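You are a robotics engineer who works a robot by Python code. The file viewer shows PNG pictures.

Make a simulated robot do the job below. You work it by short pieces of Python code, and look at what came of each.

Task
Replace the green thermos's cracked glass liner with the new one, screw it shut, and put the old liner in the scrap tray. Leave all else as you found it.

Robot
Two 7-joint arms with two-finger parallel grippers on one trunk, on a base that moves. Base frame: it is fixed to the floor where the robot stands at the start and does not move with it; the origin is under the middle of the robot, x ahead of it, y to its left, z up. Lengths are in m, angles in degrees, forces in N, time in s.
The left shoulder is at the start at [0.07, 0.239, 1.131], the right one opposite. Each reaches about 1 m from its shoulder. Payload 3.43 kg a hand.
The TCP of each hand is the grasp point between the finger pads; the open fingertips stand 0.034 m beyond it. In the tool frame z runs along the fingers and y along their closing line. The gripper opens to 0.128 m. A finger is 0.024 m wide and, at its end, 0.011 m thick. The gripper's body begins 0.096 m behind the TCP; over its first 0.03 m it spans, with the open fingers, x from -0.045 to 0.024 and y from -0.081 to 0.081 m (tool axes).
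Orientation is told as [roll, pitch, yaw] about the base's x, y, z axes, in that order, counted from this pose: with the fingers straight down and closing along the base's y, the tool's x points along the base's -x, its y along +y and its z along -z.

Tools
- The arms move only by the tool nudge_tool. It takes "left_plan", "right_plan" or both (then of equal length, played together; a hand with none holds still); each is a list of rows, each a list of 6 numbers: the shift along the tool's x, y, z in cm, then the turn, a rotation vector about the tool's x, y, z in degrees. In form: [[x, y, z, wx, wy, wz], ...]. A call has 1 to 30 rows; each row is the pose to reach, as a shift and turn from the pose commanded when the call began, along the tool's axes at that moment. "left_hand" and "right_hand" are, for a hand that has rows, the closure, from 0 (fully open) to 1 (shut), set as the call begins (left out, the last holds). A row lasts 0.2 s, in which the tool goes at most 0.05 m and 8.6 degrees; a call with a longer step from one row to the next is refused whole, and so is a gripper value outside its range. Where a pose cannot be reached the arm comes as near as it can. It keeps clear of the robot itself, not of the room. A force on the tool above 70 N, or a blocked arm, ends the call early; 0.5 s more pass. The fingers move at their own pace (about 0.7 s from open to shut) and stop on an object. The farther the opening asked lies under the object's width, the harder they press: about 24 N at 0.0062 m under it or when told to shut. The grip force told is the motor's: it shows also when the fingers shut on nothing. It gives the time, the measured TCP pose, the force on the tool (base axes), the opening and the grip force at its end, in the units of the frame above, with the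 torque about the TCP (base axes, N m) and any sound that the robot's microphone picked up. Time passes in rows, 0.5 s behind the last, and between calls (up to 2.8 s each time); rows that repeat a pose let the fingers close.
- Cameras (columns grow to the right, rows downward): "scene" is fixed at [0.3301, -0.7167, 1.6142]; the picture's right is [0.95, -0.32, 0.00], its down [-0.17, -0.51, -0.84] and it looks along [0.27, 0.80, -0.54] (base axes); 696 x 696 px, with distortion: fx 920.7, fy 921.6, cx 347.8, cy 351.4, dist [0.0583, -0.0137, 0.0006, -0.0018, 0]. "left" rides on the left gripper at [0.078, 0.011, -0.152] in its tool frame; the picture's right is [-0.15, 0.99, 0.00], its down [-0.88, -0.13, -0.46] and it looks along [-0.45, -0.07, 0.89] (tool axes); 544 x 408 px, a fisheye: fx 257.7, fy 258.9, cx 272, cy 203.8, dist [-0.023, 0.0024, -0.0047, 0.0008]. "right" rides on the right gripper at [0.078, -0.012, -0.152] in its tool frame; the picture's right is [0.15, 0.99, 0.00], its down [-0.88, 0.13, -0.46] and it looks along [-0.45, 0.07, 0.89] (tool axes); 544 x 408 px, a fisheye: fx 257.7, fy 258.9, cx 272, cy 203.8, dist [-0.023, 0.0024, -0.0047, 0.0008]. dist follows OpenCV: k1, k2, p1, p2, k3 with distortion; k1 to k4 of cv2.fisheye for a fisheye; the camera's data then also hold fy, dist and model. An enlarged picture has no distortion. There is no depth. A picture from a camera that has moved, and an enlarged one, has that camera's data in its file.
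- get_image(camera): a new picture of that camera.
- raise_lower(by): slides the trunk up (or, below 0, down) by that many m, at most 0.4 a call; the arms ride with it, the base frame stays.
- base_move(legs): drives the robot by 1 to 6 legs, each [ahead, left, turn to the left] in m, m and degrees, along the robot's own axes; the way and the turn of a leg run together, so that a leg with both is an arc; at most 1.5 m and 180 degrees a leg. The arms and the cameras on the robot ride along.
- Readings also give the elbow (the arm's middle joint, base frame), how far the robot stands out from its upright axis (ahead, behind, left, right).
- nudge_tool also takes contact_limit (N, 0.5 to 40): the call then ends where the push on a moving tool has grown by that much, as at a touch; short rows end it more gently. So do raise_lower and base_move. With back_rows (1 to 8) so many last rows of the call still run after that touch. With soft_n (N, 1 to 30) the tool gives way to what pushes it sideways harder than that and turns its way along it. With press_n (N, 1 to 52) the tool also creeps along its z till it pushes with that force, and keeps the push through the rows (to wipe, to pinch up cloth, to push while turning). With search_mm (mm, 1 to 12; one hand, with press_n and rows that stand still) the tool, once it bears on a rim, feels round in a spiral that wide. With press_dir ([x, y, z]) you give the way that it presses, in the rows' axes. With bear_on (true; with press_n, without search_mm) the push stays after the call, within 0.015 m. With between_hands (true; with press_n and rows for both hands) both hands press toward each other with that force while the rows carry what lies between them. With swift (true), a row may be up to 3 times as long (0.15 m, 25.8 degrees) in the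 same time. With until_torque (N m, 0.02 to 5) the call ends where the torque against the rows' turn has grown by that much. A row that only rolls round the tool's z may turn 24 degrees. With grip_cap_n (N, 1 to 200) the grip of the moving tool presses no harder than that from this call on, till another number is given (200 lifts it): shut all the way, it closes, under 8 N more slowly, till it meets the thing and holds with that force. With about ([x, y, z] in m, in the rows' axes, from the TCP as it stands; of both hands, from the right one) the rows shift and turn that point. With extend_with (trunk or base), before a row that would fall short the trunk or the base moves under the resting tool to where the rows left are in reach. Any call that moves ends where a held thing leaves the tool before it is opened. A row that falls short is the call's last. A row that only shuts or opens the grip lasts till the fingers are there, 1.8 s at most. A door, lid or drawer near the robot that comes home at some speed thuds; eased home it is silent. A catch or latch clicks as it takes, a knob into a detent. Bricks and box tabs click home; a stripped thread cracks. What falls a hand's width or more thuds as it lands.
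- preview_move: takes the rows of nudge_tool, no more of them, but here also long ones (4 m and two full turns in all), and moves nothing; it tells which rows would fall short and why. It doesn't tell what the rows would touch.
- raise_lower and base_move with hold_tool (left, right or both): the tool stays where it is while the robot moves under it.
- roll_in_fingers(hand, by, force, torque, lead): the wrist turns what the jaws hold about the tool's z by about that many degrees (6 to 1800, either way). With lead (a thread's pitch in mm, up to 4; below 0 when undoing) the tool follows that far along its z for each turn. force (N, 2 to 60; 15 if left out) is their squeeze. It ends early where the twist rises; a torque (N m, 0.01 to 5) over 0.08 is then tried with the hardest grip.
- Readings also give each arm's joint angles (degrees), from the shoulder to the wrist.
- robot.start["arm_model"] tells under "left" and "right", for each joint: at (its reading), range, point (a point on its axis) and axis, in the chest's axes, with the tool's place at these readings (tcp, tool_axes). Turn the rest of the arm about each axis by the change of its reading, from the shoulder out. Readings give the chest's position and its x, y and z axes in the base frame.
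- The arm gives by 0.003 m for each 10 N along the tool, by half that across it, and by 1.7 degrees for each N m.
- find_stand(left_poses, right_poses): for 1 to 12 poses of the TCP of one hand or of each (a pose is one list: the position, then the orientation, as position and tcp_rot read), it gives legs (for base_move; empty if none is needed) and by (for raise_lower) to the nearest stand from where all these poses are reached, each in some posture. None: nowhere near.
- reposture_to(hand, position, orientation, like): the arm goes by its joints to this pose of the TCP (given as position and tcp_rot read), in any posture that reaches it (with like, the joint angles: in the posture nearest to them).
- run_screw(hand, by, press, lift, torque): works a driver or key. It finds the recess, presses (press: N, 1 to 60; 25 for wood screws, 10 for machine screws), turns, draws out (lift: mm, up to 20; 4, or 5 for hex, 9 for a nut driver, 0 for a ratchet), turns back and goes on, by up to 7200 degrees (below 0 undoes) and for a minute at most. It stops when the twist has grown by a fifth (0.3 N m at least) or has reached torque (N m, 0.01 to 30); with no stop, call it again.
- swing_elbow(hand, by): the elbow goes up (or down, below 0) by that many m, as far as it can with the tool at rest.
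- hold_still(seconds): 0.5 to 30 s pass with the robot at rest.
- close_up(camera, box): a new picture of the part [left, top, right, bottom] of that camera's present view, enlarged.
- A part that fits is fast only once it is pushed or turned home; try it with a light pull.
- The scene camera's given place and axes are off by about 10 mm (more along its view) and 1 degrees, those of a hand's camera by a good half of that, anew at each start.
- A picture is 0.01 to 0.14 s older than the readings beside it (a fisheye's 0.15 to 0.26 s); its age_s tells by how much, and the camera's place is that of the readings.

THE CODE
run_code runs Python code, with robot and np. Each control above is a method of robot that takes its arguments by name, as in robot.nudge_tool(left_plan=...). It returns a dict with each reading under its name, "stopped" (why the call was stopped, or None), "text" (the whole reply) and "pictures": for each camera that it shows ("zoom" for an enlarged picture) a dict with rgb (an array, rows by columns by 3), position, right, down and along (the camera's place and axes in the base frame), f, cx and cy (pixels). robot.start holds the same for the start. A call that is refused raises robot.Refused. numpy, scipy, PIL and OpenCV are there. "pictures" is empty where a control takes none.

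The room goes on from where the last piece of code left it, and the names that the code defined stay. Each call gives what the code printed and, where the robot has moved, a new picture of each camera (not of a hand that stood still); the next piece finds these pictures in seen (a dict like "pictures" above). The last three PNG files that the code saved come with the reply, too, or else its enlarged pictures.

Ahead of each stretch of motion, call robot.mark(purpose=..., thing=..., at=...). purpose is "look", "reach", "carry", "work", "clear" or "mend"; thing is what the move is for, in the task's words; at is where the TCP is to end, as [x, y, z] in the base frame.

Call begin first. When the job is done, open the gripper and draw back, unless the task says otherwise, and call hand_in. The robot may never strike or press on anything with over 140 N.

Request:
begin()

```text
The code runs in /workdir/runs/start0.
time: 0.0
left_position: [0.5761, 0.4449, 1.0769]
left_tcp_rot: [0.0, 0.1, -0.1]
left_contact_force: [-0.1, -0.3, 0.3]
left_wrist_torque: [0.01, 0.01, 0.02]
left_grip_width: 0.1282
left_gripper_force: 0.0
left_joint angles: [96.0, 60.2, -69.4, 94.5, 95.3, -115.3, 36.1]
left_elbow: [0.307, 0.5956, 1.1664]
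right_position: [0.5127, -0.0998, 1.0713]
right_tcp_rot: [0.0, 0.1, 0.0]
right_contact_force: [0.3, 0.8, -0.4]
right_wrist_torque: [0.0, -0.01, 0.0]
right_grip_width: 0.1277
right_gripper_force: 0.0
right_joint angles: [98.5, 28.4, -71.9, 111.1, -74.6, 107.6, -93.7]
right_elbow: [0.4562, -0.4151, 1.2]
trunk travel left (down, up): [-0.611, 0.329]
robot x, y, heading: [0.0017, 0.0002, 0.1]
stands out: [0.634, 0.299, 0.677, 0.49]
chest position: [0.0041, 0.0014, 1.1312]
chest axes: [[1.0, 0.0, -0.0041], [0.0, 1.0, -0.0011], [0.0041, 0.0011, 1.0]]
at 0 s; pictures: scene, right, left
```

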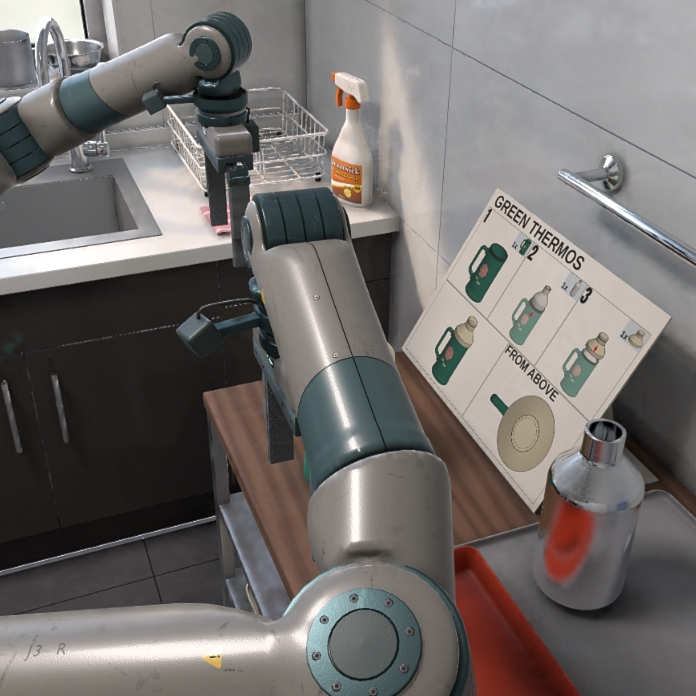

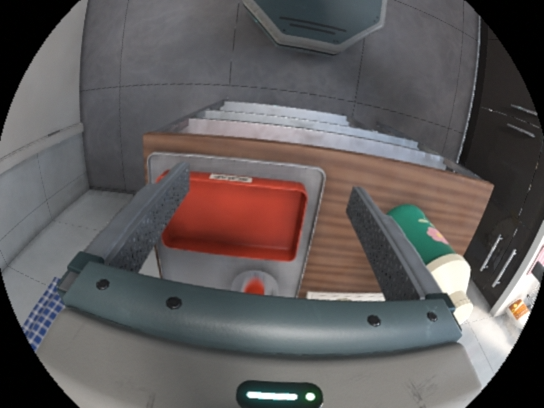

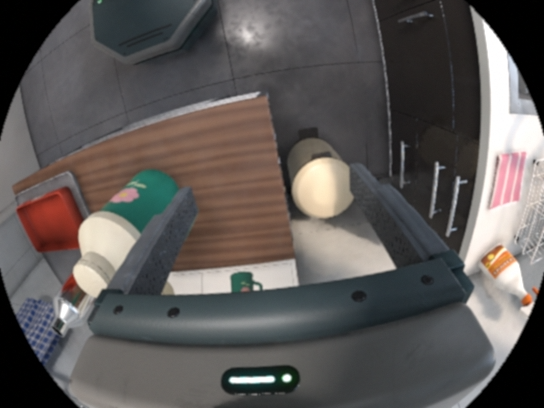

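```python
print(robot.start.keys())
for k,v in robot.start.items():
    if k not in ('pictures',): print(k, v)
for c,p in robot.start['pictures'].items():
    print(c, {k:(v if k!='rgb' else v.shape) for k,v in p.items()})
r=robot.close_up(camera='scene', box=[390,180,690,520])
print(r['text'])
```

```text
dict_keys(['stopped', 'text', 'time', 'left_position', 'left_tcp_rot', 'left_contact_force', 'left_wrist_torque', 'left_grip_width', 'left_gripper_force', 'left_joint angles', 'left_elbow', 'right_position', 'right_tcp_rot', 'right_contact_force', 'right_wrist_torque', 'right_grip_width', 'right_gripper_force', 'right_joint angles', 'right_elbow', 'trunk travel left (down, up)', 'robot x, y, heading', 'stands out', 'chest position', 'chest axes', 'pictures', 'arm_model'])
stopped None
text time: 0.0
left_position: [0.5761, 0.4449, 1.0769]
left_tcp_rot: [0.0, 0.1, -0.1]
left_contact_force: [-0.1, -0.3, 0.3]
left_wrist_torque: [0.01, 0.01, 0.02]
left_grip_width: 0.1282
left_gripper_force: 0.0
left_joint angles: [96.0, 60.2, -69.4, 94.5, 95.3, -115.3, 36.1]
left_elbow: [0.307, 0.5956, 1.1664]
right_position: [0.5127, -0.0998, 1.0713]
right_tcp_rot: [0.0, 0.1, 0.0]
right_contact_force: [0.3, 0.8, -0.4]
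right_wrist_torque: [0.0, -0.01, 0.0]
right_grip_width: 0.1277
right_gripper_force: 0.0
right_joint angles: [98.5, 28.4, -71.9, 111.1, -74.6, 107.6, -93.7]
right_elbow: [0.4562, -0.4151, 1.2]
trunk travel left (down, up): [-0.611, 0.329]
robot x, y, heading: [0.0017, 0.0002, 0.1]
stands out: [0.634, 0.299, 0.677, 0.49]
chest position: [0.0041, 0.0014, 1.1312]
chest axes: [[1.0, 0.0, -0.0041], [0.0, 1.0, -0.0011], [0.0041, 0.0011, 1.0]]
time 0.0
left_position [0.5761, 0.4449, 1.0769]
left_tcp_rot [0.0, 0.1, -0.1]
left_contact_force [-0.1, -0.3, 0.3]
left_wrist_torque [0.01, 0.01, 0.02]
left_grip_width 0.1282
left_gripper_force 0.0
left_joint angles [96.0, 60.2, -69.4, 94.5, 95.3, -115.3, 36.1]
left_elbow [0.307, 0.5956, 1.1664]
right_position [0.5127, -0.0998, 1.0713]
right_tcp_rot [0.0, 0.1, 0.0]
right_contact_force [0.3, 0.8, -0.4]
right_wrist_torque [0.0, -0.01, 0.0]
right_grip_width 0.1277
right_gripper_force 0.0
right_joint angles [98.5, 28.4, -71.9, 111.1, -74.6, 107.6, -93.7]
right_elbow [0.4562, -0.4151, 1.2]
trunk travel left (down, up) [-0.611, 0.329]
robot x, y, heading [0.0017, 0.0002, 0.1]
stands out [0.634, 0.299, 0.677, 0.49]
chest position [0.0041, 0.0014, 1.1312]
chest axes [[1.0, 0.0, -0.0041], [0.0, 1.0, -0.0011], [0.0041, 0.0011, 1.0]]
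arm_model {'left': {'at': [96.02, 60.16, -69.44, 94.47, 95.35, -115.26, 36.06], 'range': [[-66.0, 170.0], [-23.0, 147.0], [-147.0, 147.0], [2.0, 144.0], [-164.0, 164.0], [-115.0, 115.0], [-172.0, 172.0]], 'point': [[0.0654, 0.162, 0.0008], [0.0654, 0.2381, 0.0009], [0.129, 0.3496, 0.008], [0.3024, 0.5945, 0.0388], [0.3989, 0.5642, 0.0882], [0.5656, 0.4422, 0.1869], [0.566, 0.4423, 0.1319]], 'axis': [[0.0, -1.0, -0.0011], [-0.1089, -0.0011, 0.9941], [-0.4947, -0.8673, -0.0552], [0.4047, -0.1737, -0.8978], [-0.7282, 0.5326, -0.4314], [-0.5884, -0.8086, -0.005], [-0.0071, -0.001, 1.0]], 'slides': [False, False, False, False, False, False, False], 'tcp': [0.5672, 0.4425, -0.0491], 'tool_axes': [[-1.0, -0.0002, -0.0071], [-0.0003, 1.0, 0.001], [0.0071, 0.001, -1.0]]}, 'right': {'at': [98.46, 28.36, -71.89, 111.11, -74.64, 107.57, -93.68], 'range': [[-66.0, 170.0], [-23.0, 147.0], [-147.0, 147.0], [2.0, 144.0], [-164.0, 164.0], [-115.0, 115.0], [-172.0, 172.0]], 'point': [[0.0654, -0.1646, 0.0004], [0.0654, -0.2407, 0.0004], [0.1772, -0.3018, 0.0174], [0.4511, -0.417, 0.0694], [0.4886, -0.3192, 0.1105], [0.5022, -0.1015, 0.18], [0.5026, -0.1015, 0.125]], 'axis': [[0.0, -1.0, -0.0011], [0.1511, 0.0011, -0.9885], [0.8699, -0.4751, 0.1324], [-0.2896, -0.2746, 0.9169], [0.0591, 0.951, 0.3035], [-0.9979, 0.0643, -0.007], [0.0071, 0.0013, -1.0]], 'slides': [False, False, False, False, False, False, False], 'tcp': [0.5038, -0.1012, -0.056], 'tool_axes': [[-1.0, 0.0, -0.0071], [0.0, 1.0, 0.0013], [0.0071, 0.0013, -1.0]]}}
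scene {'position': array([ 0.3301, -0.7167,  1.6142]), 'right': array([ 0.9464, -0.3231,  0.    ]), 'down': array([-0.1729, -0.5063, -0.8449]), 'along': array([ 0.273 ,  0.7996, -0.535 ]), 'f': 920.7, 'cx': 347.8, 'cy': 351.4, 'fy': 921.6, 'dist': array([ 0.0583, -0.0137,  0.0006, -0.0018,  0.    ]), 'model': 'radial', 'age_s': 0.053, 'rgb': (696, 696, 3)}
right {'position': array([ 0.4345, -0.1098,  1.2225]), 'right': array([-1.451e-01,  9.894e-01, -6.000e-04]), 'down': array([0.8819, 0.1297, 0.4532]), 'along': array([ 0.4485,  0.0652, -0.8914]), 'f': 257.7, 'cx': 272.0, 'cy': 203.8, 'fy': 258.9, 'dist': array([-0.023 ,  0.0024, -0.0047,  0.0008]), 'model': 'fisheye', 'age_s': 0.238, 'rgb': (408, 544, 3)}
left {'position': array([0.4982, 0.457 , 1.2297]), 'right': array([ 0.1458,  0.9894, -0.0026]), 'down': array([ 0.8814, -0.1286,  0.4545]), 'along': array([ 0.4493, -0.0685, -0.8907]), 'f': 257.7, 'cx': 272.0, 'cy': 203.8, 'fy': 258.9, 'dist': array([-0.023 ,  0.0024, -0.0047,  0.0008]), 'model': 'fisheye', 'age_s': 0.211, 'rgb': (408, 544, 3)}
2.05 times; it has an f, cx and cy of its own
at 0 s; pictures: 002_zoom.png
```

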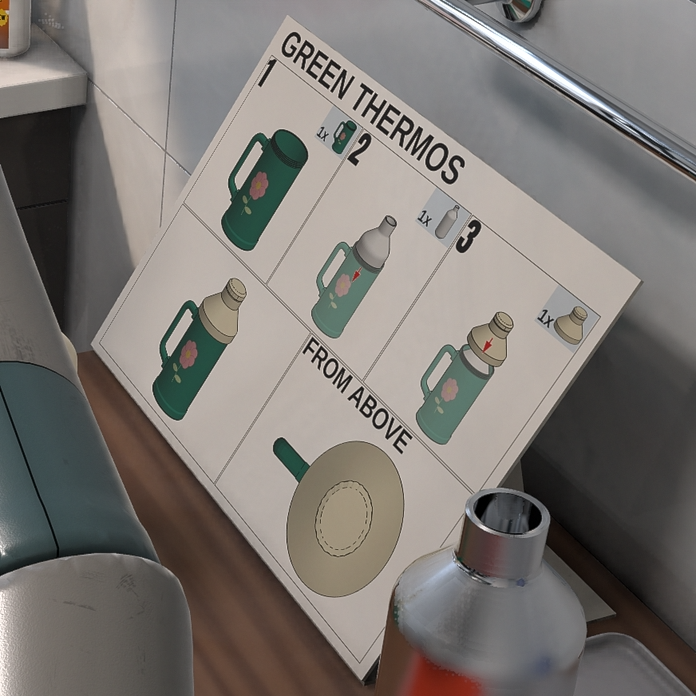

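```python
r1=robot.close_up(camera='left', box=[0,130,260,390])
r2=robot.close_up(camera='right', box=[320,150,520,350])
r3=robot.close_up(camera='right', box=[130,120,350,340])
```

```text
at 0 s; pictures: 003_zoom.png, 004_zoom.png, 005_zoom.png
```

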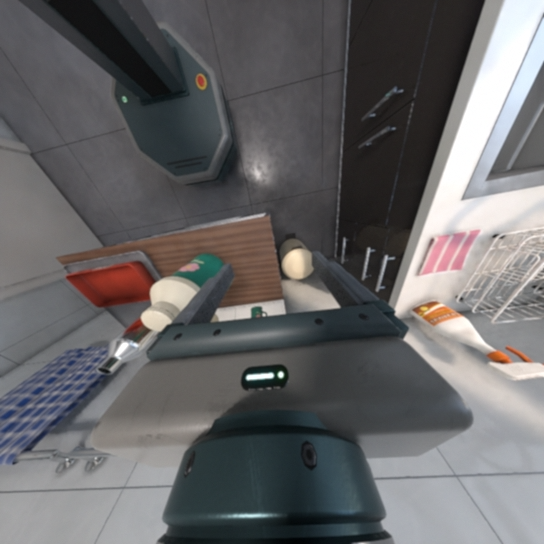

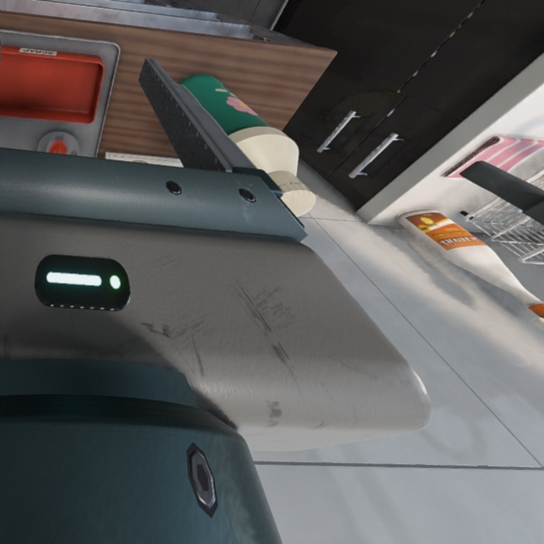

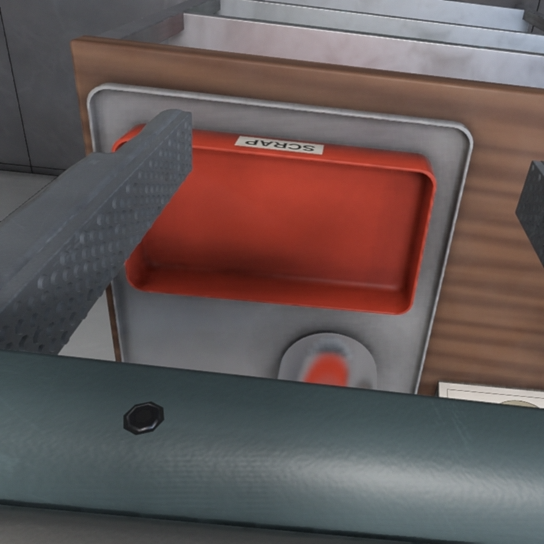

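```python
import cv2
from PIL import Image, ImageDraw
from scipy.spatial.transform import Rotation as Rot
np.set_printoptions(precision=4, suppress=True)
def ray(p,u,v):
    K=np.array([[p['f'],0,p['cx']],[0,p.get('fy',p['f']),p['cy']],[0,0,1.]])
    pt=np.array([[[u,v]]],float)
    if p.get('model')=='fisheye':
        xd=(u-p['cx'])/p['f']; yd=(v-p['cy'])/p['fy']; td=np.hypot(xd,yd); k=p['dist']; t=td
        for i in range(30):
            t=td/(1+k[0]*t**2+k[1]*t**4+k[2]*t**6+k[3]*t**8)
        d=np.array([np.sin(t)*xd/td,np.sin(t)*yd/td,np.cos(t)])
    elif p.get('dist') is not None and np.any(p['dist']):
        q=cv2.undistortPoints(pt,K,np.array(p['dist'],float))[0,0]; d=np.array([q[0],q[1],1])
    else:
        d=np.array([(u-p['cx'])/K[0,0],(v-p['cy'])/K[1,1],1])
    w=d[0]*np.array(p['right'])+d[1]*np.array(p['down'])+d[2]*np.array(p['along'])
    return np.array(p['position']), w/np.linalg.norm(w)
def proj(p,X):
    X=np.atleast_2d(X)-np.array(p['position'])
    c=np.stack([X@np.array(p['right']),X@np.array(p['down']),X@np.array(p['along'])],1)
    fx=p['f'];fy=p.get('fy',fx)
    if p.get('model')=='fisheye':
        r=np.hypot(c[:,0],c[:,1])+1e-12; t=np.arctan2(r,c[:,2]);k=p['dist']
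        td=t*(1+k[0]*t**2+k[1]*t**4+k[2]*t**6+k[3]*t**8)
        return np.stack([p['cx']+fx*td*c[:,0]/r,p['cy']+fy*td*c[:,1]/r],1)
    K=np.array([[fx,0,p['cx']],[0,fy,p['cy']],[0,0,1.]])
    D=np.array(p['dist'],float) if p.get('dist') is not None else np.zeros(5)
    return cv2.projectPoints(c.reshape(-1,1,3),np.zeros(3),np.zeros(3),K,D)[0].reshape(-1,2)
def tri(*obs):
    A=np.zeros((3,3));b=np.zeros(3);R=[]
    for p,u,v in obs:
        o,d=ray(p,u,v);M=np.eye(3)-np.outer(d,d);A+=M;b+=M@o;R.append((o,M))
    X=np.linalg.solve(A,b)
    return X,[round(float(np.linalg.norm(M@(X-o))),4) for o,M in R]
def onz(p,u,v,z):
    o,d=ray(p,u,v);return o+d*(z-o[2])/d[2]
def crop(p,box,s,name,grid=None):
    im=Image.fromarray(p['rgb']).crop(box); im=im.resize((int(im.width*s),int(im.height*s)),Image.BICUBIC)
    if grid:
        d=ImageDraw.Draw(im)
        for x in range((box[0]//grid+1)*grid,box[2],grid):
            X=(x+.5-box[0])*s; d.line([X,0,X,8],fill='yellow'); d.text((X+2,8),str(x),fill='yellow')
            for y in range((box[1]//grid+1)*grid,box[3],grid):
                Y=(y+.5-box[1])*s; d.ellipse([X-1,Y-1,X+1,Y+1],fill='yellow')
        for y in range((box[1]//grid+1)*grid,box[3],grid):
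            Y=(y+.5-box[1])*s; d.line([0,Y,8,Y],fill='yellow'); d.text((10,Y-5),str(y),fill='yellow')
    im.save(name); return im
P0=robot.start['pictures']
crop(P0['left'],(0,80,330,350),3,'a.png',20)
crop(P0['right'],(120,100,520,350),2.5,'b.png',20)
crop(P0['scene'],(190,330,696,696),2,'c.png',20)
print(r2['pictures']['zoom'].keys())
```

```text
dict_keys(['position', 'right', 'down', 'along', 'f', 'cx', 'cy', 'age_s', 'rgb'])
at 0 s; pictures: a.png, b.png, c.png
```

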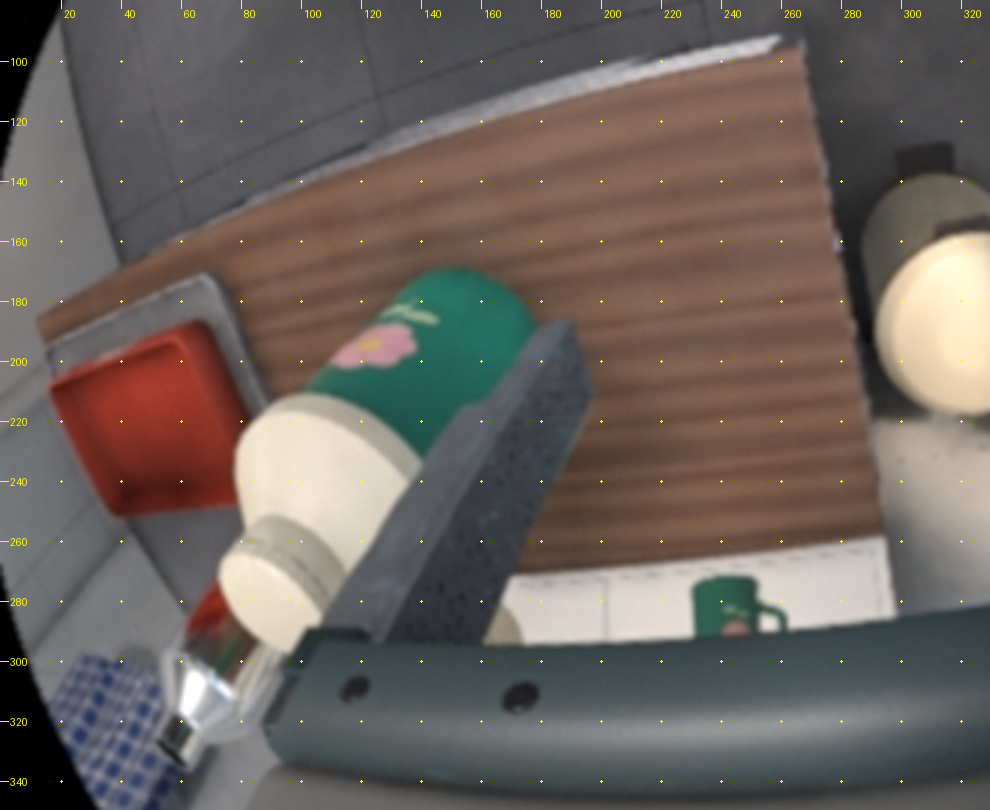

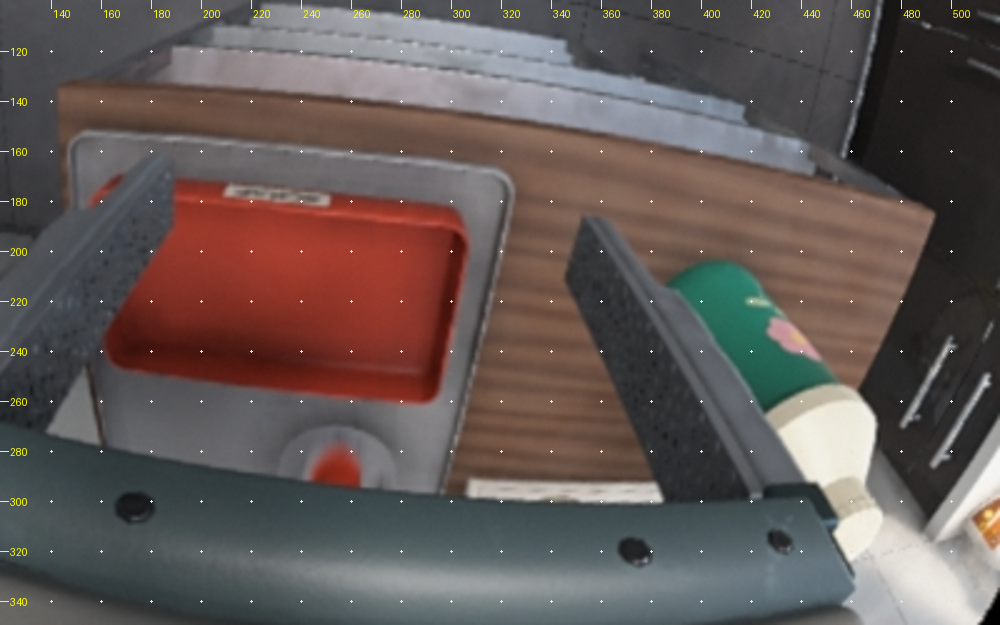

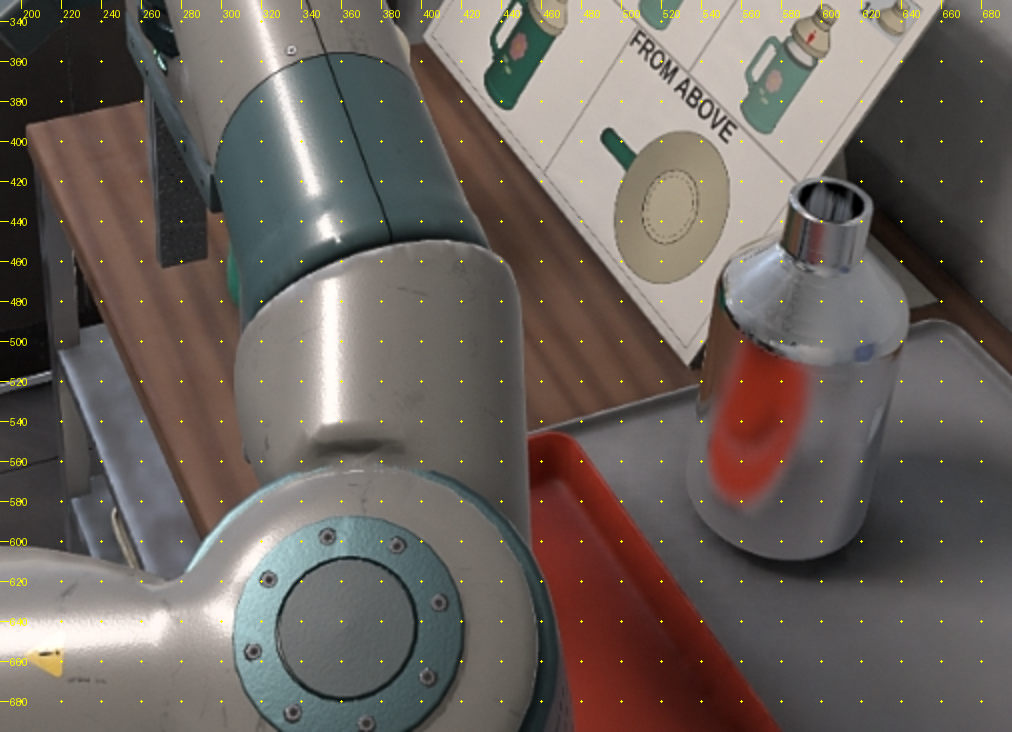

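```python
S,L,R=P0['scene'],P0['left'],P0['right']
print('table near-left',tri((S,203,392),(L,267,96),(R,493,185)), tri((L,267,96),(R,493,185)))
print('table near-right',tri((L,12,186),(R,142.5,133.5)))
print('card left bottom',tri((S,402,349),(L,294,258.5)))
print('card right bottom',tri((S,534,511),(R,306.5,291.5)))
print('flower',tri((L,123,194.5),(R,435,234)))
print('liner top',tri((S,605,430),(L,57,331)))
print('cap top',tri((L,92,278),(R,462,314)))
zt=0.75
for zt in (0.72,0.75):
  print(zt,[onz(R,*q,zt) for q in [(147,153),(324,168),(298,297),(253,286),(230,287),(277,287)]], onz(S,580,609,zt))
```

```text
table near-left (array([0.5105, 0.4454, 0.8064]), [0.0164, 0.0089, 0.008]) (array([0.5187, 0.4446, 0.8018]), [0.001, 0.001])
table near-right (array([ 0.542 , -0.3301,  0.8025]), [0.0018, 0.0018])
card left bottom (array([0.8258, 0.4513, 0.8223]), [0.0056, 0.0056])
card right bottom (array([0.8258, 0.0223, 0.837 ]), [0.0002, 0.0002])
flower (array([0.6105, 0.2028, 0.9071]), [0.0004, 0.0004])
liner top (array([ 0.8348, -0.0749,  1.0339]), [0.0043, 0.0043])
cap top (array([0.6597, 0.2075, 1.0493]), [0.0011, 0.0011])
0.72 [array([ 0.6043, -0.3617,  0.72  ]), array([0.5891, 0.0221, 0.72  ]), array([0.9703, 0.0435, 0.72  ]), array([ 0.9431, -0.088 ,  0.72  ]), array([ 0.9588, -0.1508,  0.72  ]), array([ 0.9369, -0.0226,  0.72  ])] [ 0.8673 -0.0447  0.72  ]
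0.75 [array([ 0.5941, -0.3467,  0.75  ]), array([0.5799, 0.0143, 0.75  ]), array([0.9383, 0.0343, 0.75  ]), array([ 0.9127, -0.0893,  0.75  ]), array([ 0.9275, -0.1483,  0.75  ]), array([ 0.9069, -0.0278,  0.75  ])] [ 0.8493 -0.0673  0.75  ]
at 0 s; pictures: none, as the robot has not moved
```

```python
zl=robot.close_up(camera='left', box=[65,165,195,300])['pictures']['zoom']
zr=robot.close_up(camera='right', box=[375,200,495,325])['pictures']['zoom']
zs=robot.close_up(camera='scene', box=[480,405,696,621])['pictures']['zoom']
for z in (zl,zr,zs): print({k:v for k,v in z.items() if k!='rgb'}, z['rgb'].shape)
```

```text
{'position': array([0.4982, 0.457 , 1.2297]), 'right': array([ 0.1458,  0.9894, -0.0026]), 'down': array([ 0.8814, -0.1286,  0.4545]), 'along': array([ 0.4493, -0.0685, -0.8907]), 'f': 648.3, 'cx': 745.0, 'cy': 164.5, 'age_s': 0.211} (544, 544, 3)
{'position': array([ 0.4345, -0.1098,  1.2225]), 'right': array([-0.1451,  0.9894, -0.0006]), 'down': array([0.8819, 0.1297, 0.4532]), 'along': array([ 0.4485,  0.0652, -0.8914]), 'f': 558.9, 'cx': -237.2, 'cy': 66.3, 'age_s': 0.238} (544, 544, 3)
{'position': array([ 0.3301, -0.7167,  1.6142]), 'right': array([ 0.9464, -0.3231,  0.    ]), 'down': array([-0.1729, -0.5063, -0.8449]), 'along': array([ 0.273 ,  0.7996, -0.535 ]), 'f': 2985.8, 'cx': -426.5, 'cy': -172.2, 'age_s': 0.053} (696, 696, 3)
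at 0 s; pictures: 006_zoom.png, 007_zoom.png, 008_zoom.png
```

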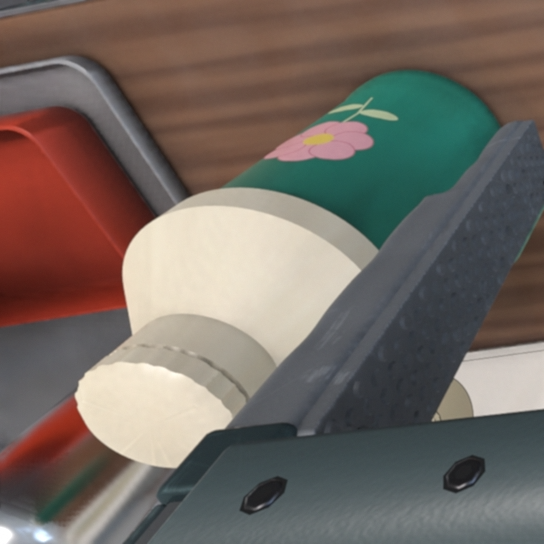

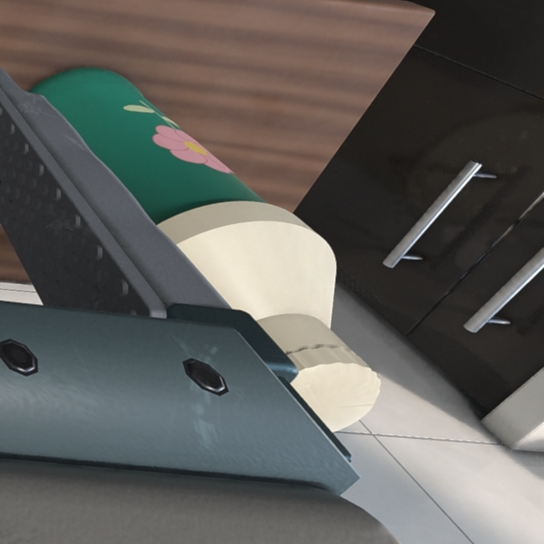

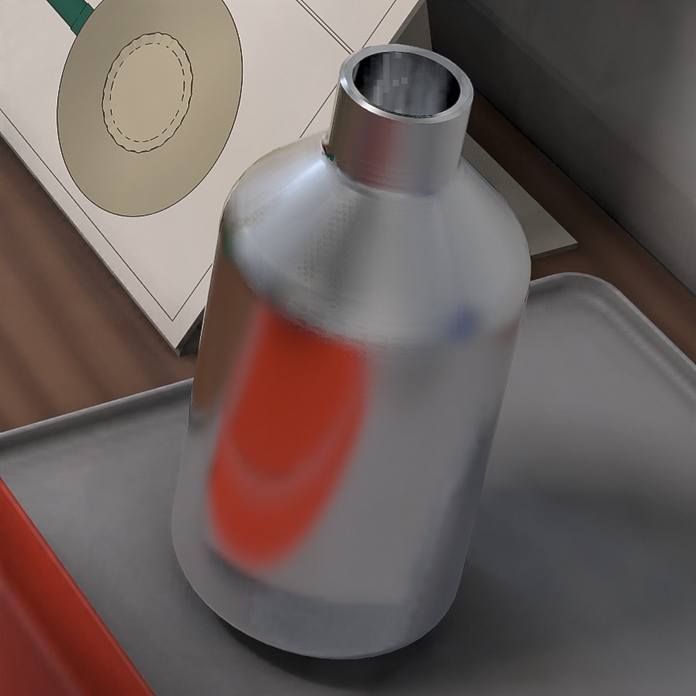

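```python
from scipy.optimize import least_squares
def fitcirc(obs,x0,fix=None):
    fix=fix or {}
    free=[i for i in range(4) if i not in fix]
    def full(v):
        x=np.array(x0,float)
        for i,val in fix.items(): x[i]=val
        x[free]=v;return x
    def f(v):
        x=full(v);res=[]
        for p,pts in obs:
            for u,w in pts:
                q=onz(p,u,w,x[2]);res.append(np.hypot(q[0]-x[0],q[1]-x[1])-x[3])
        return res
    s=least_squares(f,np.array(x0,float)[free]);return full(s.x),float(np.std(s.fun))
print('captop',fitcirc([(zl,[(77,397),(85,375),(105,365),(140,362),(175,372),(205,390),(228,412),(170,468),(130,458),(95,432)]),(zr,[(297,378),(320,364),(350,363),(375,372),(381,390),(372,412),(352,427),(335,431)])],[.66,.2,1.05,.025]))
print('neck base',fitcirc([(zl,[(150,322),(180,314),(215,318),(250,337),(275,362)]),(zr,[(260,320),(285,314),(315,317)])],[.66,.2,1.02,.025]))
print('skirt top',fitcirc([(zl,[(140,235),(175,211),(215,205),(260,213),(310,232),(360,270),(123,265)]),(zr,[(178,243),(215,226),(260,220),(300,226),(325,242),(335,265)])],[.66,.2,1.0,.05]))
print('skirt bot',fitcirc([(zl,[(190,197),(235,187),(280,192),(330,212),(380,248)]),(zr,[(160,224),(190,208),(230,201),(270,203)])],[.66,.2,.98,.05]))
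print('body bot',fitcirc([(zl,[(372,78),(405,69),(440,75),(475,95),(500,122)]),(zr,[(32,90),(55,73),(90,66),(120,73)])],[.66,.2,.81,.05]))
print('body bot',fitcirc([(zl,[(372,78),(405,69),(440,75),(475,95),(500,122)]),(zr,[(32,90),(55,73),(90,66),(120,73)])],[.66,.2,.81,.05],{2:.805}))
print('flower',tri((zl,318,139),(zr,196,147)))
print('liner top',fitcirc([(zs,[(340,73),(352,53),(390,44),(435,53),(465,72),(473,93),(455,114),(420,121),(375,113),(350,96)])],[.83,-.08,1.02,.02],{2:1.02}))
print('liner bot',fitcirc([(zs,[(172,540),(190,590),(240,634),(320,658),(390,650),(440,620)])],[.83,-.08,.81,.04],{2:.82}))
zr3=r3['pictures']['zoom']
print('liner bot R',fitcirc([(zr3,[(280,365),(290,345),(310,335),(330,333),(355,341),(372,358),(378,380)])],[.83,-.08,.81,.04],{2:.812}))
for z in (.805,.84):
  print('tray',z,[onz(zr3,*q,z) for q in [(112,150),(437,172),(412,315),(125,288),(150,267),(400,290),(420,172),(425,157),(135,126)]])
```

```text
captop (array([0.6651, 0.2024, 1.0515, 0.0294]), 0.0013425415353379823)
neck base (array([0.6651, 0.201 , 1.0231, 0.0288]), 0.00025759408616368284)
skirt top (array([0.6654, 0.1996, 0.9888, 0.0601]), 0.0006993739949994901)
skirt bot (array([0.6655, 0.2001, 0.9727, 0.0604]), 0.0007263966463097778)
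body bot (array([0.6619, 0.1994, 0.8062, 0.0573]), 0.001175147141465486)
body bot (array([0.6613, 0.1996, 0.805 , 0.0562]), 0.0011962940797883906)
flower (array([0.6084, 0.2082, 0.9138]), [0.0007, 0.0007])
liner top (array([ 0.8412, -0.0642,  1.02  ,  0.0211]), 0.000291995479995084)
liner bot (array([ 0.8285, -0.0765,  0.82  ,  0.0494]), 0.0004571728952741904)
liner bot R (array([ 0.8565, -0.0865,  0.812 ,  0.0535]), 0.0013868095632477188)
tray 0.805 [array([ 0.6314, -0.3018,  0.805 ]), array([ 0.6108, -0.0181,  0.805 ]), array([ 0.7724, -0.0098,  0.805 ]), array([ 0.7805, -0.2998,  0.805 ]), array([ 0.7511, -0.274 ,  0.805 ]), array([ 0.7429, -0.0276,  0.805 ]), array([ 0.613, -0.033,  0.805]), array([ 0.5983, -0.0315,  0.805 ]), array([ 0.6062, -0.2808,  0.805 ])]
tray 0.84 [array([ 0.6149, -0.2857,  0.84  ]), array([ 0.5961, -0.0258,  0.84  ]), array([ 0.7441, -0.0182,  0.84  ]), array([ 0.7515, -0.2838,  0.84  ]), array([ 0.7246, -0.2603,  0.84  ]), array([ 0.7171, -0.0345,  0.84  ]), array([ 0.5981, -0.0394,  0.84  ]), array([ 0.5846, -0.038 ,  0.84  ]), array([ 0.5918, -0.2665,  0.84  ])]
at 0 s; pictures: none, as the robot has not moved
```

```python
def ortho(p,z,xr,yr,res,name=None,grid=0.1):
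    xs=np.arange(xr[1],xr[0],-res);ys=np.arange(yr[1],yr[0],-res)
    X,Y=np.meshgrid(xs,ys,indexing='ij')
    uv=proj(p,np.stack([X.ravel(),Y.ravel(),np.full(X.size,z)],1)).reshape(*X.shape,2).astype(np.float32)
    im=Image.fromarray(cv2.remap(p['rgb'],uv[...,0],uv[...,1],cv2.INTER_CUBIC))
    d=ImageDraw.Draw(im)
    for x in np.arange(np.ceil(xr[0]/grid)*grid,xr[1],grid):
        d.text((2,(xr[1]-x)/res-5),'%.2f'%x,fill='yellow')
        for y in np.arange(np.ceil(yr[0]/grid)*grid,yr[1],grid):
            a,b=(yr[1]-y)/res,(xr[1]-x)/res; d.line([a-3,b,a+3,b],fill='yellow');d.line([a,b-3,a,b+3],fill='yellow')
    for y in np.arange(np.ceil(yr[0]/grid)*grid,yr[1],grid): d.text(((yr[1]-y)/res-10,2),'%.2f'%y,fill='yellow')
    if name: im.save(name)
    return im
ims=[ortho(p,.803,(.45,1.1),(-.4,.55),.001) for p in (S,R)]
o=Image.new('RGB',(ims[0].width,ims[0].height*2));o.paste(ims[0],(0,0));o.paste(ims[1],(0,ims[0].height));o.save('a.png')
print('base front',[onz(R,u,v,z) for u,v in [(278,45),(335,54)] for z in (0.03,0.2)])
print('base front',tri((R,335,54),(L,177,52)),tri((R,278,45),(L,128,63)))
print('cabinet',onz(L,377,20,0),onz(L,390,170,0), 'counter',onz(S,400,218,.9),onz(S,0,280,.9),onz(L,480,60,.9),onz(L,480,200,.9))
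print('shelves',[onz(R,*q) for q in [(188,118,.55),(445,160,.55),(205,110,.35),(225,101,.15)]])
rp=[[.665,.2,1.04,0,0,0],[.665,.2,1.23,0,0,0],[.675,-.15,1.01,0,0,0],[.85,-.085,1.01,0,0,0],[.85,-.085,1.15,0,0,0],[.75,.08,.87,0,0,0]]
def eul(Rm):
    R0=np.array([[-1,0,0],[0,1,0],[0,0,-1.]])
    return Rot.from_matrix(Rm@R0.T).as_euler('xyz',degrees=True)
def rotm(e):
    R0=np.array([[-1,0,0],[0,1,0],[0,0,-1.]])
    return Rot.from_euler('xyz',e,degrees=True).as_matrix()@R0
def side(az,tilt):
    z=np.array([-np.cos(np.radians(az))*np.cos(np.radians(tilt)),-np.sin(np.radians(az))*np.cos(np.radians(tilt)),-np.sin(np.radians(tilt))])
    y=np.cross(z,[0,0,1.]);y/=np.linalg.norm(y);x=np.cross(y,z);return np.stack([x,y,z],1)
print(side(82,15),eul(side(82,15)))
lp=[[.68,.295,.89,*eul(side(82,15))]]
print(robot.find_stand(left_poses=lp,right_poses=rp))
```

```text
base front [array([ 0.2543, -0.1102,  0.03  ]), array([ 0.28  , -0.1102,  0.2   ]), array([0.2452, 0.1494, 0.03  ]), array([0.2722, 0.1124, 0.2   ])]
base front (array([0.2847, 0.1071, 0.2196]), [0.0093, 0.0093]) (array([ 0.2793, -0.1091,  0.2452]), [0.0075, 0.0075])
cabinet [0.2103 1.0089 0.    ] [1.0081 1.0271 0.    ] counter [0.9385 0.7617 0.9   ] [0.2274 0.7408 0.9   ] [0.4607 0.7941 0.9   ] [0.7132 0.8203 0.9   ]
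shelves [array([ 0.551 , -0.3212,  0.55  ]), array([0.5358, 0.4683, 0.55  ]), array([ 0.5528, -0.3243,  0.35  ]), array([ 0.5341, -0.2917,  0.15  ])]
[[-0.036  -0.9903 -0.1344]
 [-0.2563  0.1392 -0.9565]
 [ 0.9659  0.     -0.2588]] [-0. 75. 82.]
{'stopped': None, 'text': 'legs: [[0.15, 0.15, 0.0], [0.0, 0.0, 15.0]]\nby: 0.0', 'legs': [[0.15, 0.15, 0.0], [0.0, 0.0, 15.0]], 'by': 0.0, 'pictures': {}}
at 0 s; pictures: scene, a.png
```

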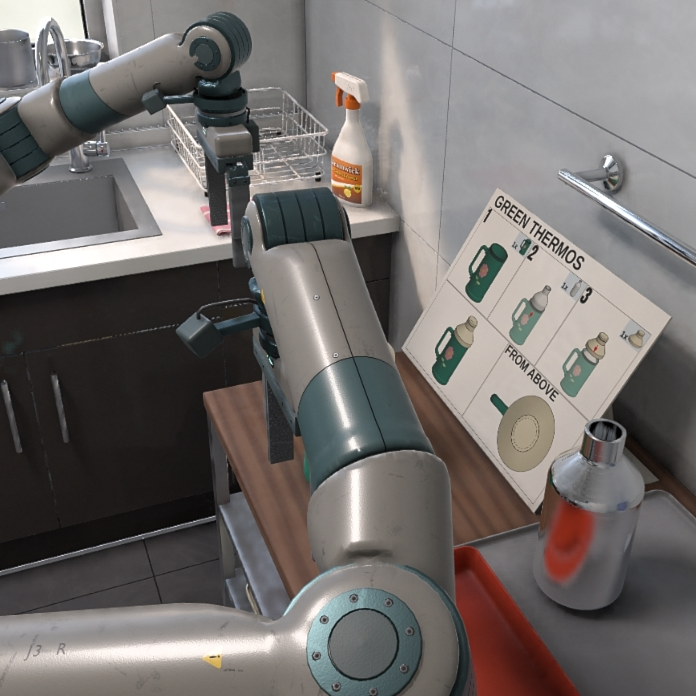

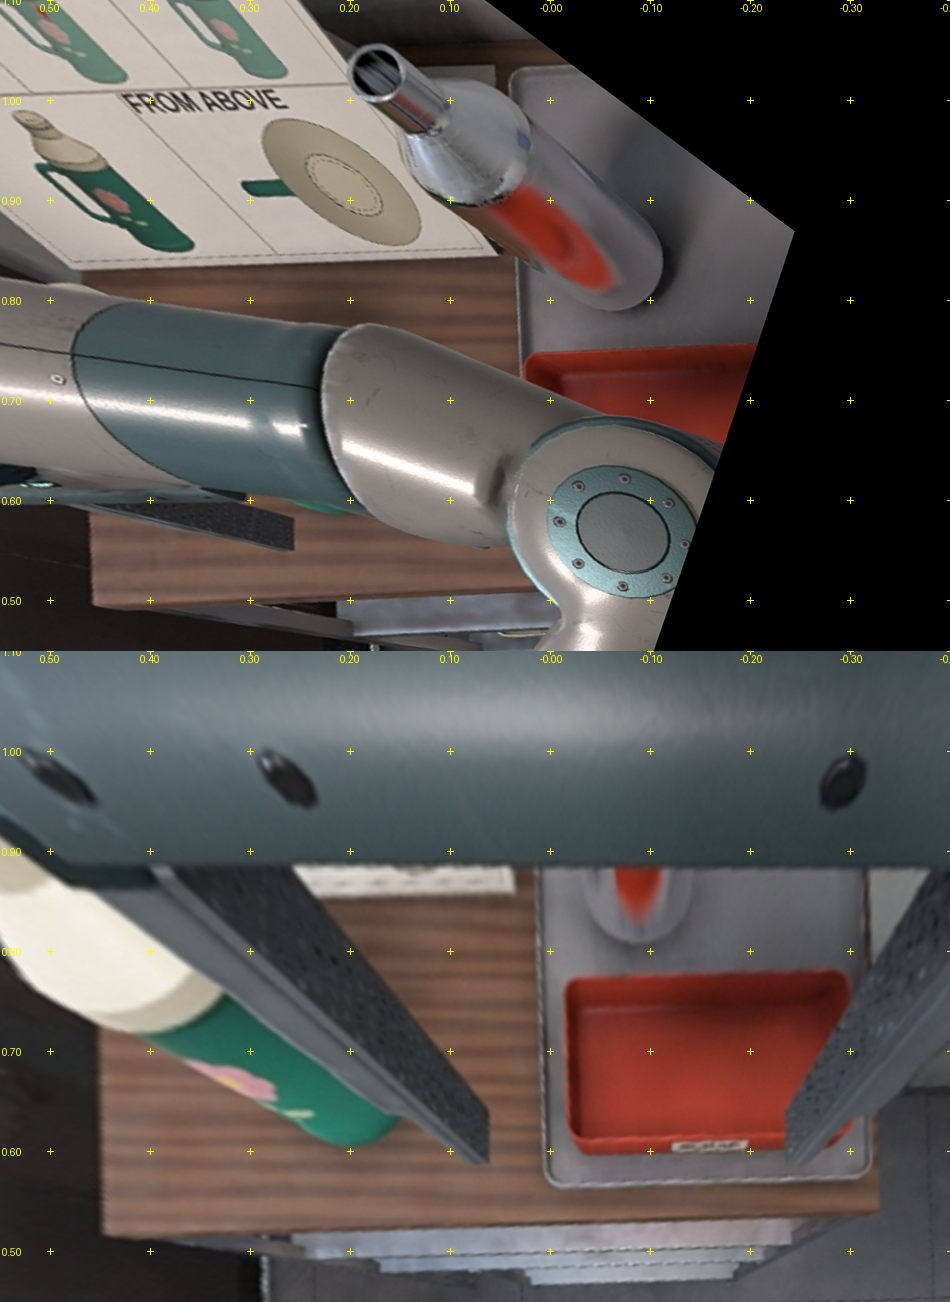

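```python
AM=robot.start['arm_model']
def fk(h,q,cp,ca):
    m=AM[h];Rm=np.eye(3);t=np.zeros(3);pts=[]
    for i in range(7):
        a=np.array(m['axis'][i]);a/=np.linalg.norm(a);p=np.array(m['point'][i])
        pts.append(Rm@p+t)
        Ri=Rot.from_rotvec(a*np.radians(q[i]-m['at'][i])).as_matrix()
        t=t+Rm@(p-Ri@p);Rm=Rm@Ri
    C=np.array(ca).T
    return cp+C@(Rm@np.array(m['tcp'])+t), C@Rm@np.array(m['tool_axes']).T, np.array([cp+C@p for p in pts])
def ik(h,pos,Rm,q0,cp,ca,w=2e-5):
    rg=np.array(AM[h]['range']);q0=np.clip(np.array(q0,float),rg[:,0]+.5,rg[:,1]-.5)
    def f(q):
        p,Rq,_=fk(h,q,cp,ca)
        return np.r_[p-pos,0.3*Rot.from_matrix(Rq@Rm.T).as_rotvec(),w*(q-q0)]
    s=least_squares(f,q0,bounds=(rg[:,0],rg[:,1]))
    return s.x,np.linalg.norm(s.fun[:6])
st=robot.start
cp0=np.array(st['chest position']);ca0=np.array(st['chest axes'])
for h in('left','right'): print(fk(h,st[h+'_joint angles'],cp0,ca0)[0])
for off in ([.16,.08,.1],[.16,.08,.18],[.16,.0,.1]):
    cp=cp0+off;print('off',off)
    q=st['right_joint angles']
    for p in rp+[[.86,-.23,.87,0,0,0]]:
        q,e=ik('right',p[:3],rotm(p[3:]),q,cp,ca0);print(p[:3],q.round(0),round(e,4),fk('right',q,cp,ca0)[2][3])
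    for az,tl in((82,0),(82,20),(82,35),(70,20),(95,20)):
        q=st['left_joint angles'];p0=np.array(st['left_position'])+off;R0=rotm(st['left_tcp_rot']);R1=side(az,tl);rv=Rot.from_matrix(R1@R0.T).as_rotvec()
        for s in np.linspace(.1,1,10):
            q,e=ik('left',p0+(np.array([.68,.295,.89])-p0)*s,Rot.from_rotvec(rv*s).as_matrix()@R0,q,cp,ca0)
        print('L',az,tl,q.round(0),round(e,4),fk('left',q,cp,ca0)[2][3])
```

```text
[0.5709 0.4443 1.0793]
[ 0.5077 -0.1003  1.0735]
off [0.16, 0.08, 0.1]
[0.665, 0.2, 1.04] [ 90.   1. -83.  96. -90.  97. -86.] 0.0 [ 0.6585 -0.1354  1.2331]
[0.665, 0.2, 1.23] [105.  -2. -72.  85. -76. 109. -89.] 0.0 [ 0.6401 -0.1171  1.351 ]
[0.675, -0.15, 1.01] [  84.   48.  -79.  120.  -91.   97. -108.] 0.0 [ 0.5386 -0.4564  1.2033]
[0.85, -0.085, 1.01] [  86.   28.  -81.   81.  -94.   96. -127.] 0.0 [ 0.6222 -0.3325  1.2117]
[0.85, -0.085, 1.15] [  97.   26.  -78.   76.  -87.  107. -128.] 0.0 [ 0.6248 -0.3177  1.2886]
[0.75, 0.08, 0.87] [  74.   15.  -87.   91. -105.   89. -104.] 0.0 [ 0.6364 -0.2383  1.1182]
[0.86, -0.23, 0.87] [  75.   39.  -83.   76. -100.   84. -143.] 0.0 [ 0.5723 -0.4034  1.1447]
L 82 0 [ 42.  53. -69.  81. 163. -72.  66.] 0.0 [0.4275 0.6436 1.0306]
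L 82 20 [ 50.  58. -72.  92. 144. -61.  82.] 0.0 [0.4279 0.6673 1.0755]
L 82 35 [ 56.  60. -75. 100. 126. -57.  99.] 0.0 [0.436  0.6736 1.1026]
L 70 20 [ 53.  53. -73.  84. 142. -75.  79.] 0.0 [0.4632 0.6414 1.0691]
L 95 20 [ 45.  63. -71. 101. 145. -44.  85.] 0.0 [0.3929 0.6886 1.0842]
off [0.16, 0.08, 0.18]
[0.665, 0.2, 1.04] [ 83.   1. -87.  96. -97.  93. -86.] 0.0 [ 0.6555 -0.1377  1.2601]
[0.665, 0.2, 1.23] [ 98.  -0. -75.  91. -82. 104. -86.] 0.0 [ 0.6527 -0.1263  1.3778]
[0.675, -0.15, 1.01] [  78.   48.  -86.  119.  -99.   90. -109.] 0.0 [ 0.5333 -0.457   1.2509]
[0.85, -0.085, 1.01] [  81.   28.  -85.   81.  -98.   89. -128.] 0.0 [ 0.6189 -0.3317  1.254 ]
[0.85, -0.085, 1.15] [  92.   28.  -81.   80.  -90.  100. -127.] 0.0 [ 0.6236 -0.3295  1.3285]
[0.75, 0.08, 0.87] [  69.   14.  -91.   86. -110.   83. -107.] 0.0 [ 0.625  -0.2297  1.159 ]
[0.86, -0.23, 0.87] [  70.   36.  -86.   70. -102.   77. -146.] 0.0 [ 0.5726 -0.3873  1.1895]
L 82 0 [ 38.  46. -68.  67. 160. -78.  60.] 0.0 [0.4352 0.6065 1.0667]
L 82 20 [ 43.  53. -71.  82. 143. -63.  74.] 0.0 [0.4318 0.6423 1.1127]
L 82 35 [ 49.  56. -75.  92. 126. -56.  91.] 0.0 [0.4378 0.6549 1.142 ]
L 70 20 [ 48.  47. -73.  74. 140. -77.  71.] 0.0 [0.4673 0.6139 1.1081]
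L 95 20 [ 38.  58. -70.  92. 146. -47.  76.] 0.0 [0.3956 0.6654 1.1182]
off [0.16, 0.0, 0.1]
[0.665, 0.2, 1.04] [ 91. -10. -84.  83. -90.  96. -88.] 0.0 [ 0.6464 -0.1359  1.2414]
[0.665, 0.2, 1.23] [106. -12. -73.  71. -79. 108. -92.] 0.0 [ 0.6219 -0.1173  1.3571]
[0.675, -0.15, 1.01] [ 84.  37. -80. 118. -91.  98. -99.] 0.0 [ 0.5883 -0.4738  1.2017]
[0.85, -0.085, 1.01] [  87.   19.  -82.   78.  -94.   96. -122.] 0.0 [ 0.644  -0.3512  1.214 ]
[0.85, -0.085, 1.15] [  98.   17.  -78.   72.  -87.  106. -124.] 0.0 [ 0.6435 -0.3363  1.2936]
[0.75, 0.08, 0.87] [  75.    5.  -88.   82. -104.   88. -103.] 0.0 [ 0.6455 -0.2411  1.124 ]
[0.86, -0.23, 0.87] [  76.   32.  -86.   77. -100.   84. -136.] 0.0 [ 0.5988 -0.4411  1.1448]
L 82 0 [ 42.  56. -68.  72. 164. -83.  64.] 0.0 [0.4159 0.5782 1.044 ]
L 82 20 [ 50.  62. -73.  85. 149. -70.  75.] 0.0 [0.4094 0.6049 1.0945]
L 82 35 [ 56.  65. -75.  93. 133. -65.  89.] 0.0 [0.4087 0.6141 1.1211]
L 70 20 [ 54.  57. -74.  76. 145. -84.  73.] 0.0 [0.4469 0.5799 1.085 ]
L 95 20 [ 46.  68. -72.  94. 153. -54.  76.] 0.0 [0.3717 0.6257 1.1079]
at 0 s; pictures: none, as the robot has not moved
```

```python
robot.mark(purpose='reach',thing='green thermos',at=[0.673,-0.04,1.17])
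r=robot.raise_lower(by=0.10); print(r['stopped'])
P1={c:robot.get_image(camera=c)['pictures'][c] for c in('left','right')}
r=robot.base_move(legs=[[0.16,0.06,0]]); print(r['text']); last=r
crop(P1['left'],(0,80,330,350),3,'a.png',20)
```

```text
None
time: 4.3
left_position: [0.737, 0.5056, 1.1768]
left_tcp_rot: [0.0, 0.1, 0.0]
left_contact_force: [-0.2, 1.5, 0.0]
left_wrist_torque: [0.02, 0.01, 0.03]
left_grip_width: 0.1282
left_gripper_force: 0.0
left_joint angles: [95.3, 60.2, -68.6, 94.7, 95.1, -115.5, 36.2]
left_elbow: [0.4676, 0.6573, 1.2665]
right_position: [0.6734, -0.038, 1.1709]
right_tcp_rot: [0.0, 0.1, 0.1]
right_contact_force: [-0.1, 0.7, -0.2]
right_wrist_torque: [-0.04, 0.02, 0.02]
right_grip_width: 0.1277
right_gripper_force: 0.0
right_joint angles: [98.3, 28.4, -72.0, 111.3, -74.7, 107.5, -93.6]
right_elbow: [0.6188, -0.3542, 1.3018]
trunk travel left (down, up): [-0.713, 0.227]
robot x, y, heading: [0.1635, 0.057, 0.2]
stands out: [0.634, 0.299, 0.677, 0.49]
chest position: [0.1662, 0.0609, 1.234]
chest axes: [[1.0, 0.0013, -0.0036], [-0.0013, 1.0, -0.001], [0.0036, 0.001, 1.0]]
at 4 s; pictures: scene, right, left, a.png
```

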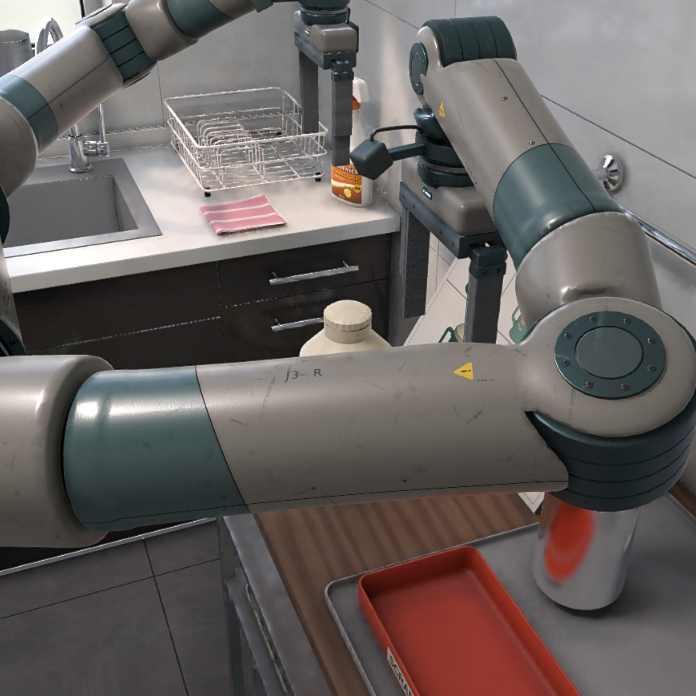

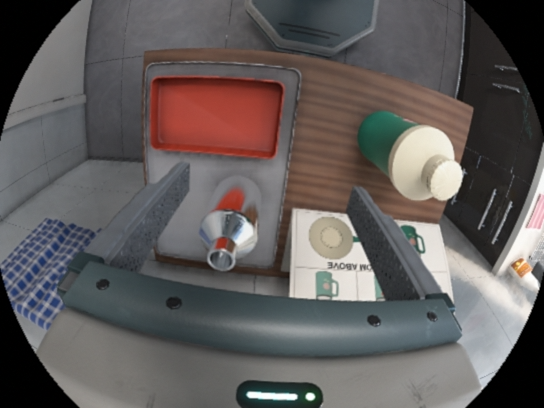

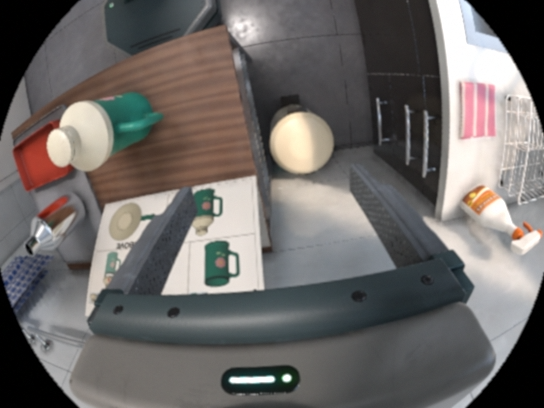

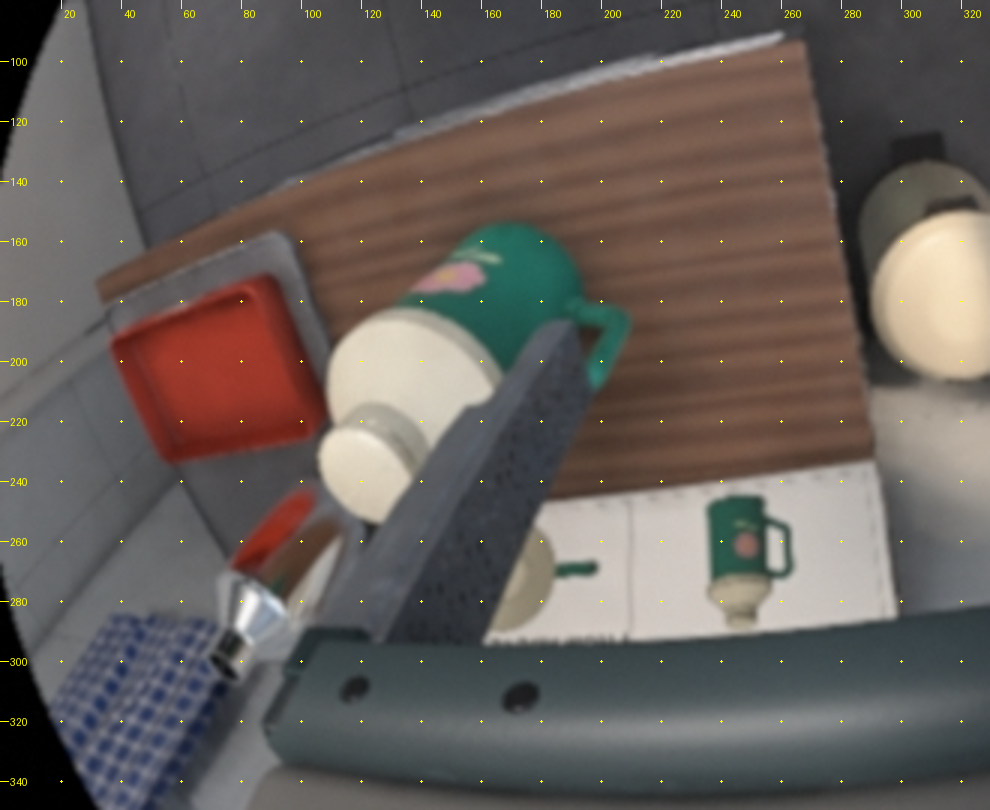

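```python
P2=dict(seen)
zl2=robot.close_up(camera='left', box=[40,70,175,195])['pictures']['zoom']
zr2=robot.close_up(camera='right', box=[350,100,470,215])['pictures']['zoom']
zr2b=robot.close_up(camera='right', box=[175,168,285,278])['pictures']['zoom']
```

```text
at 4 s; pictures: 016_zoom.png, 017_zoom.png, 018_zoom.png
```

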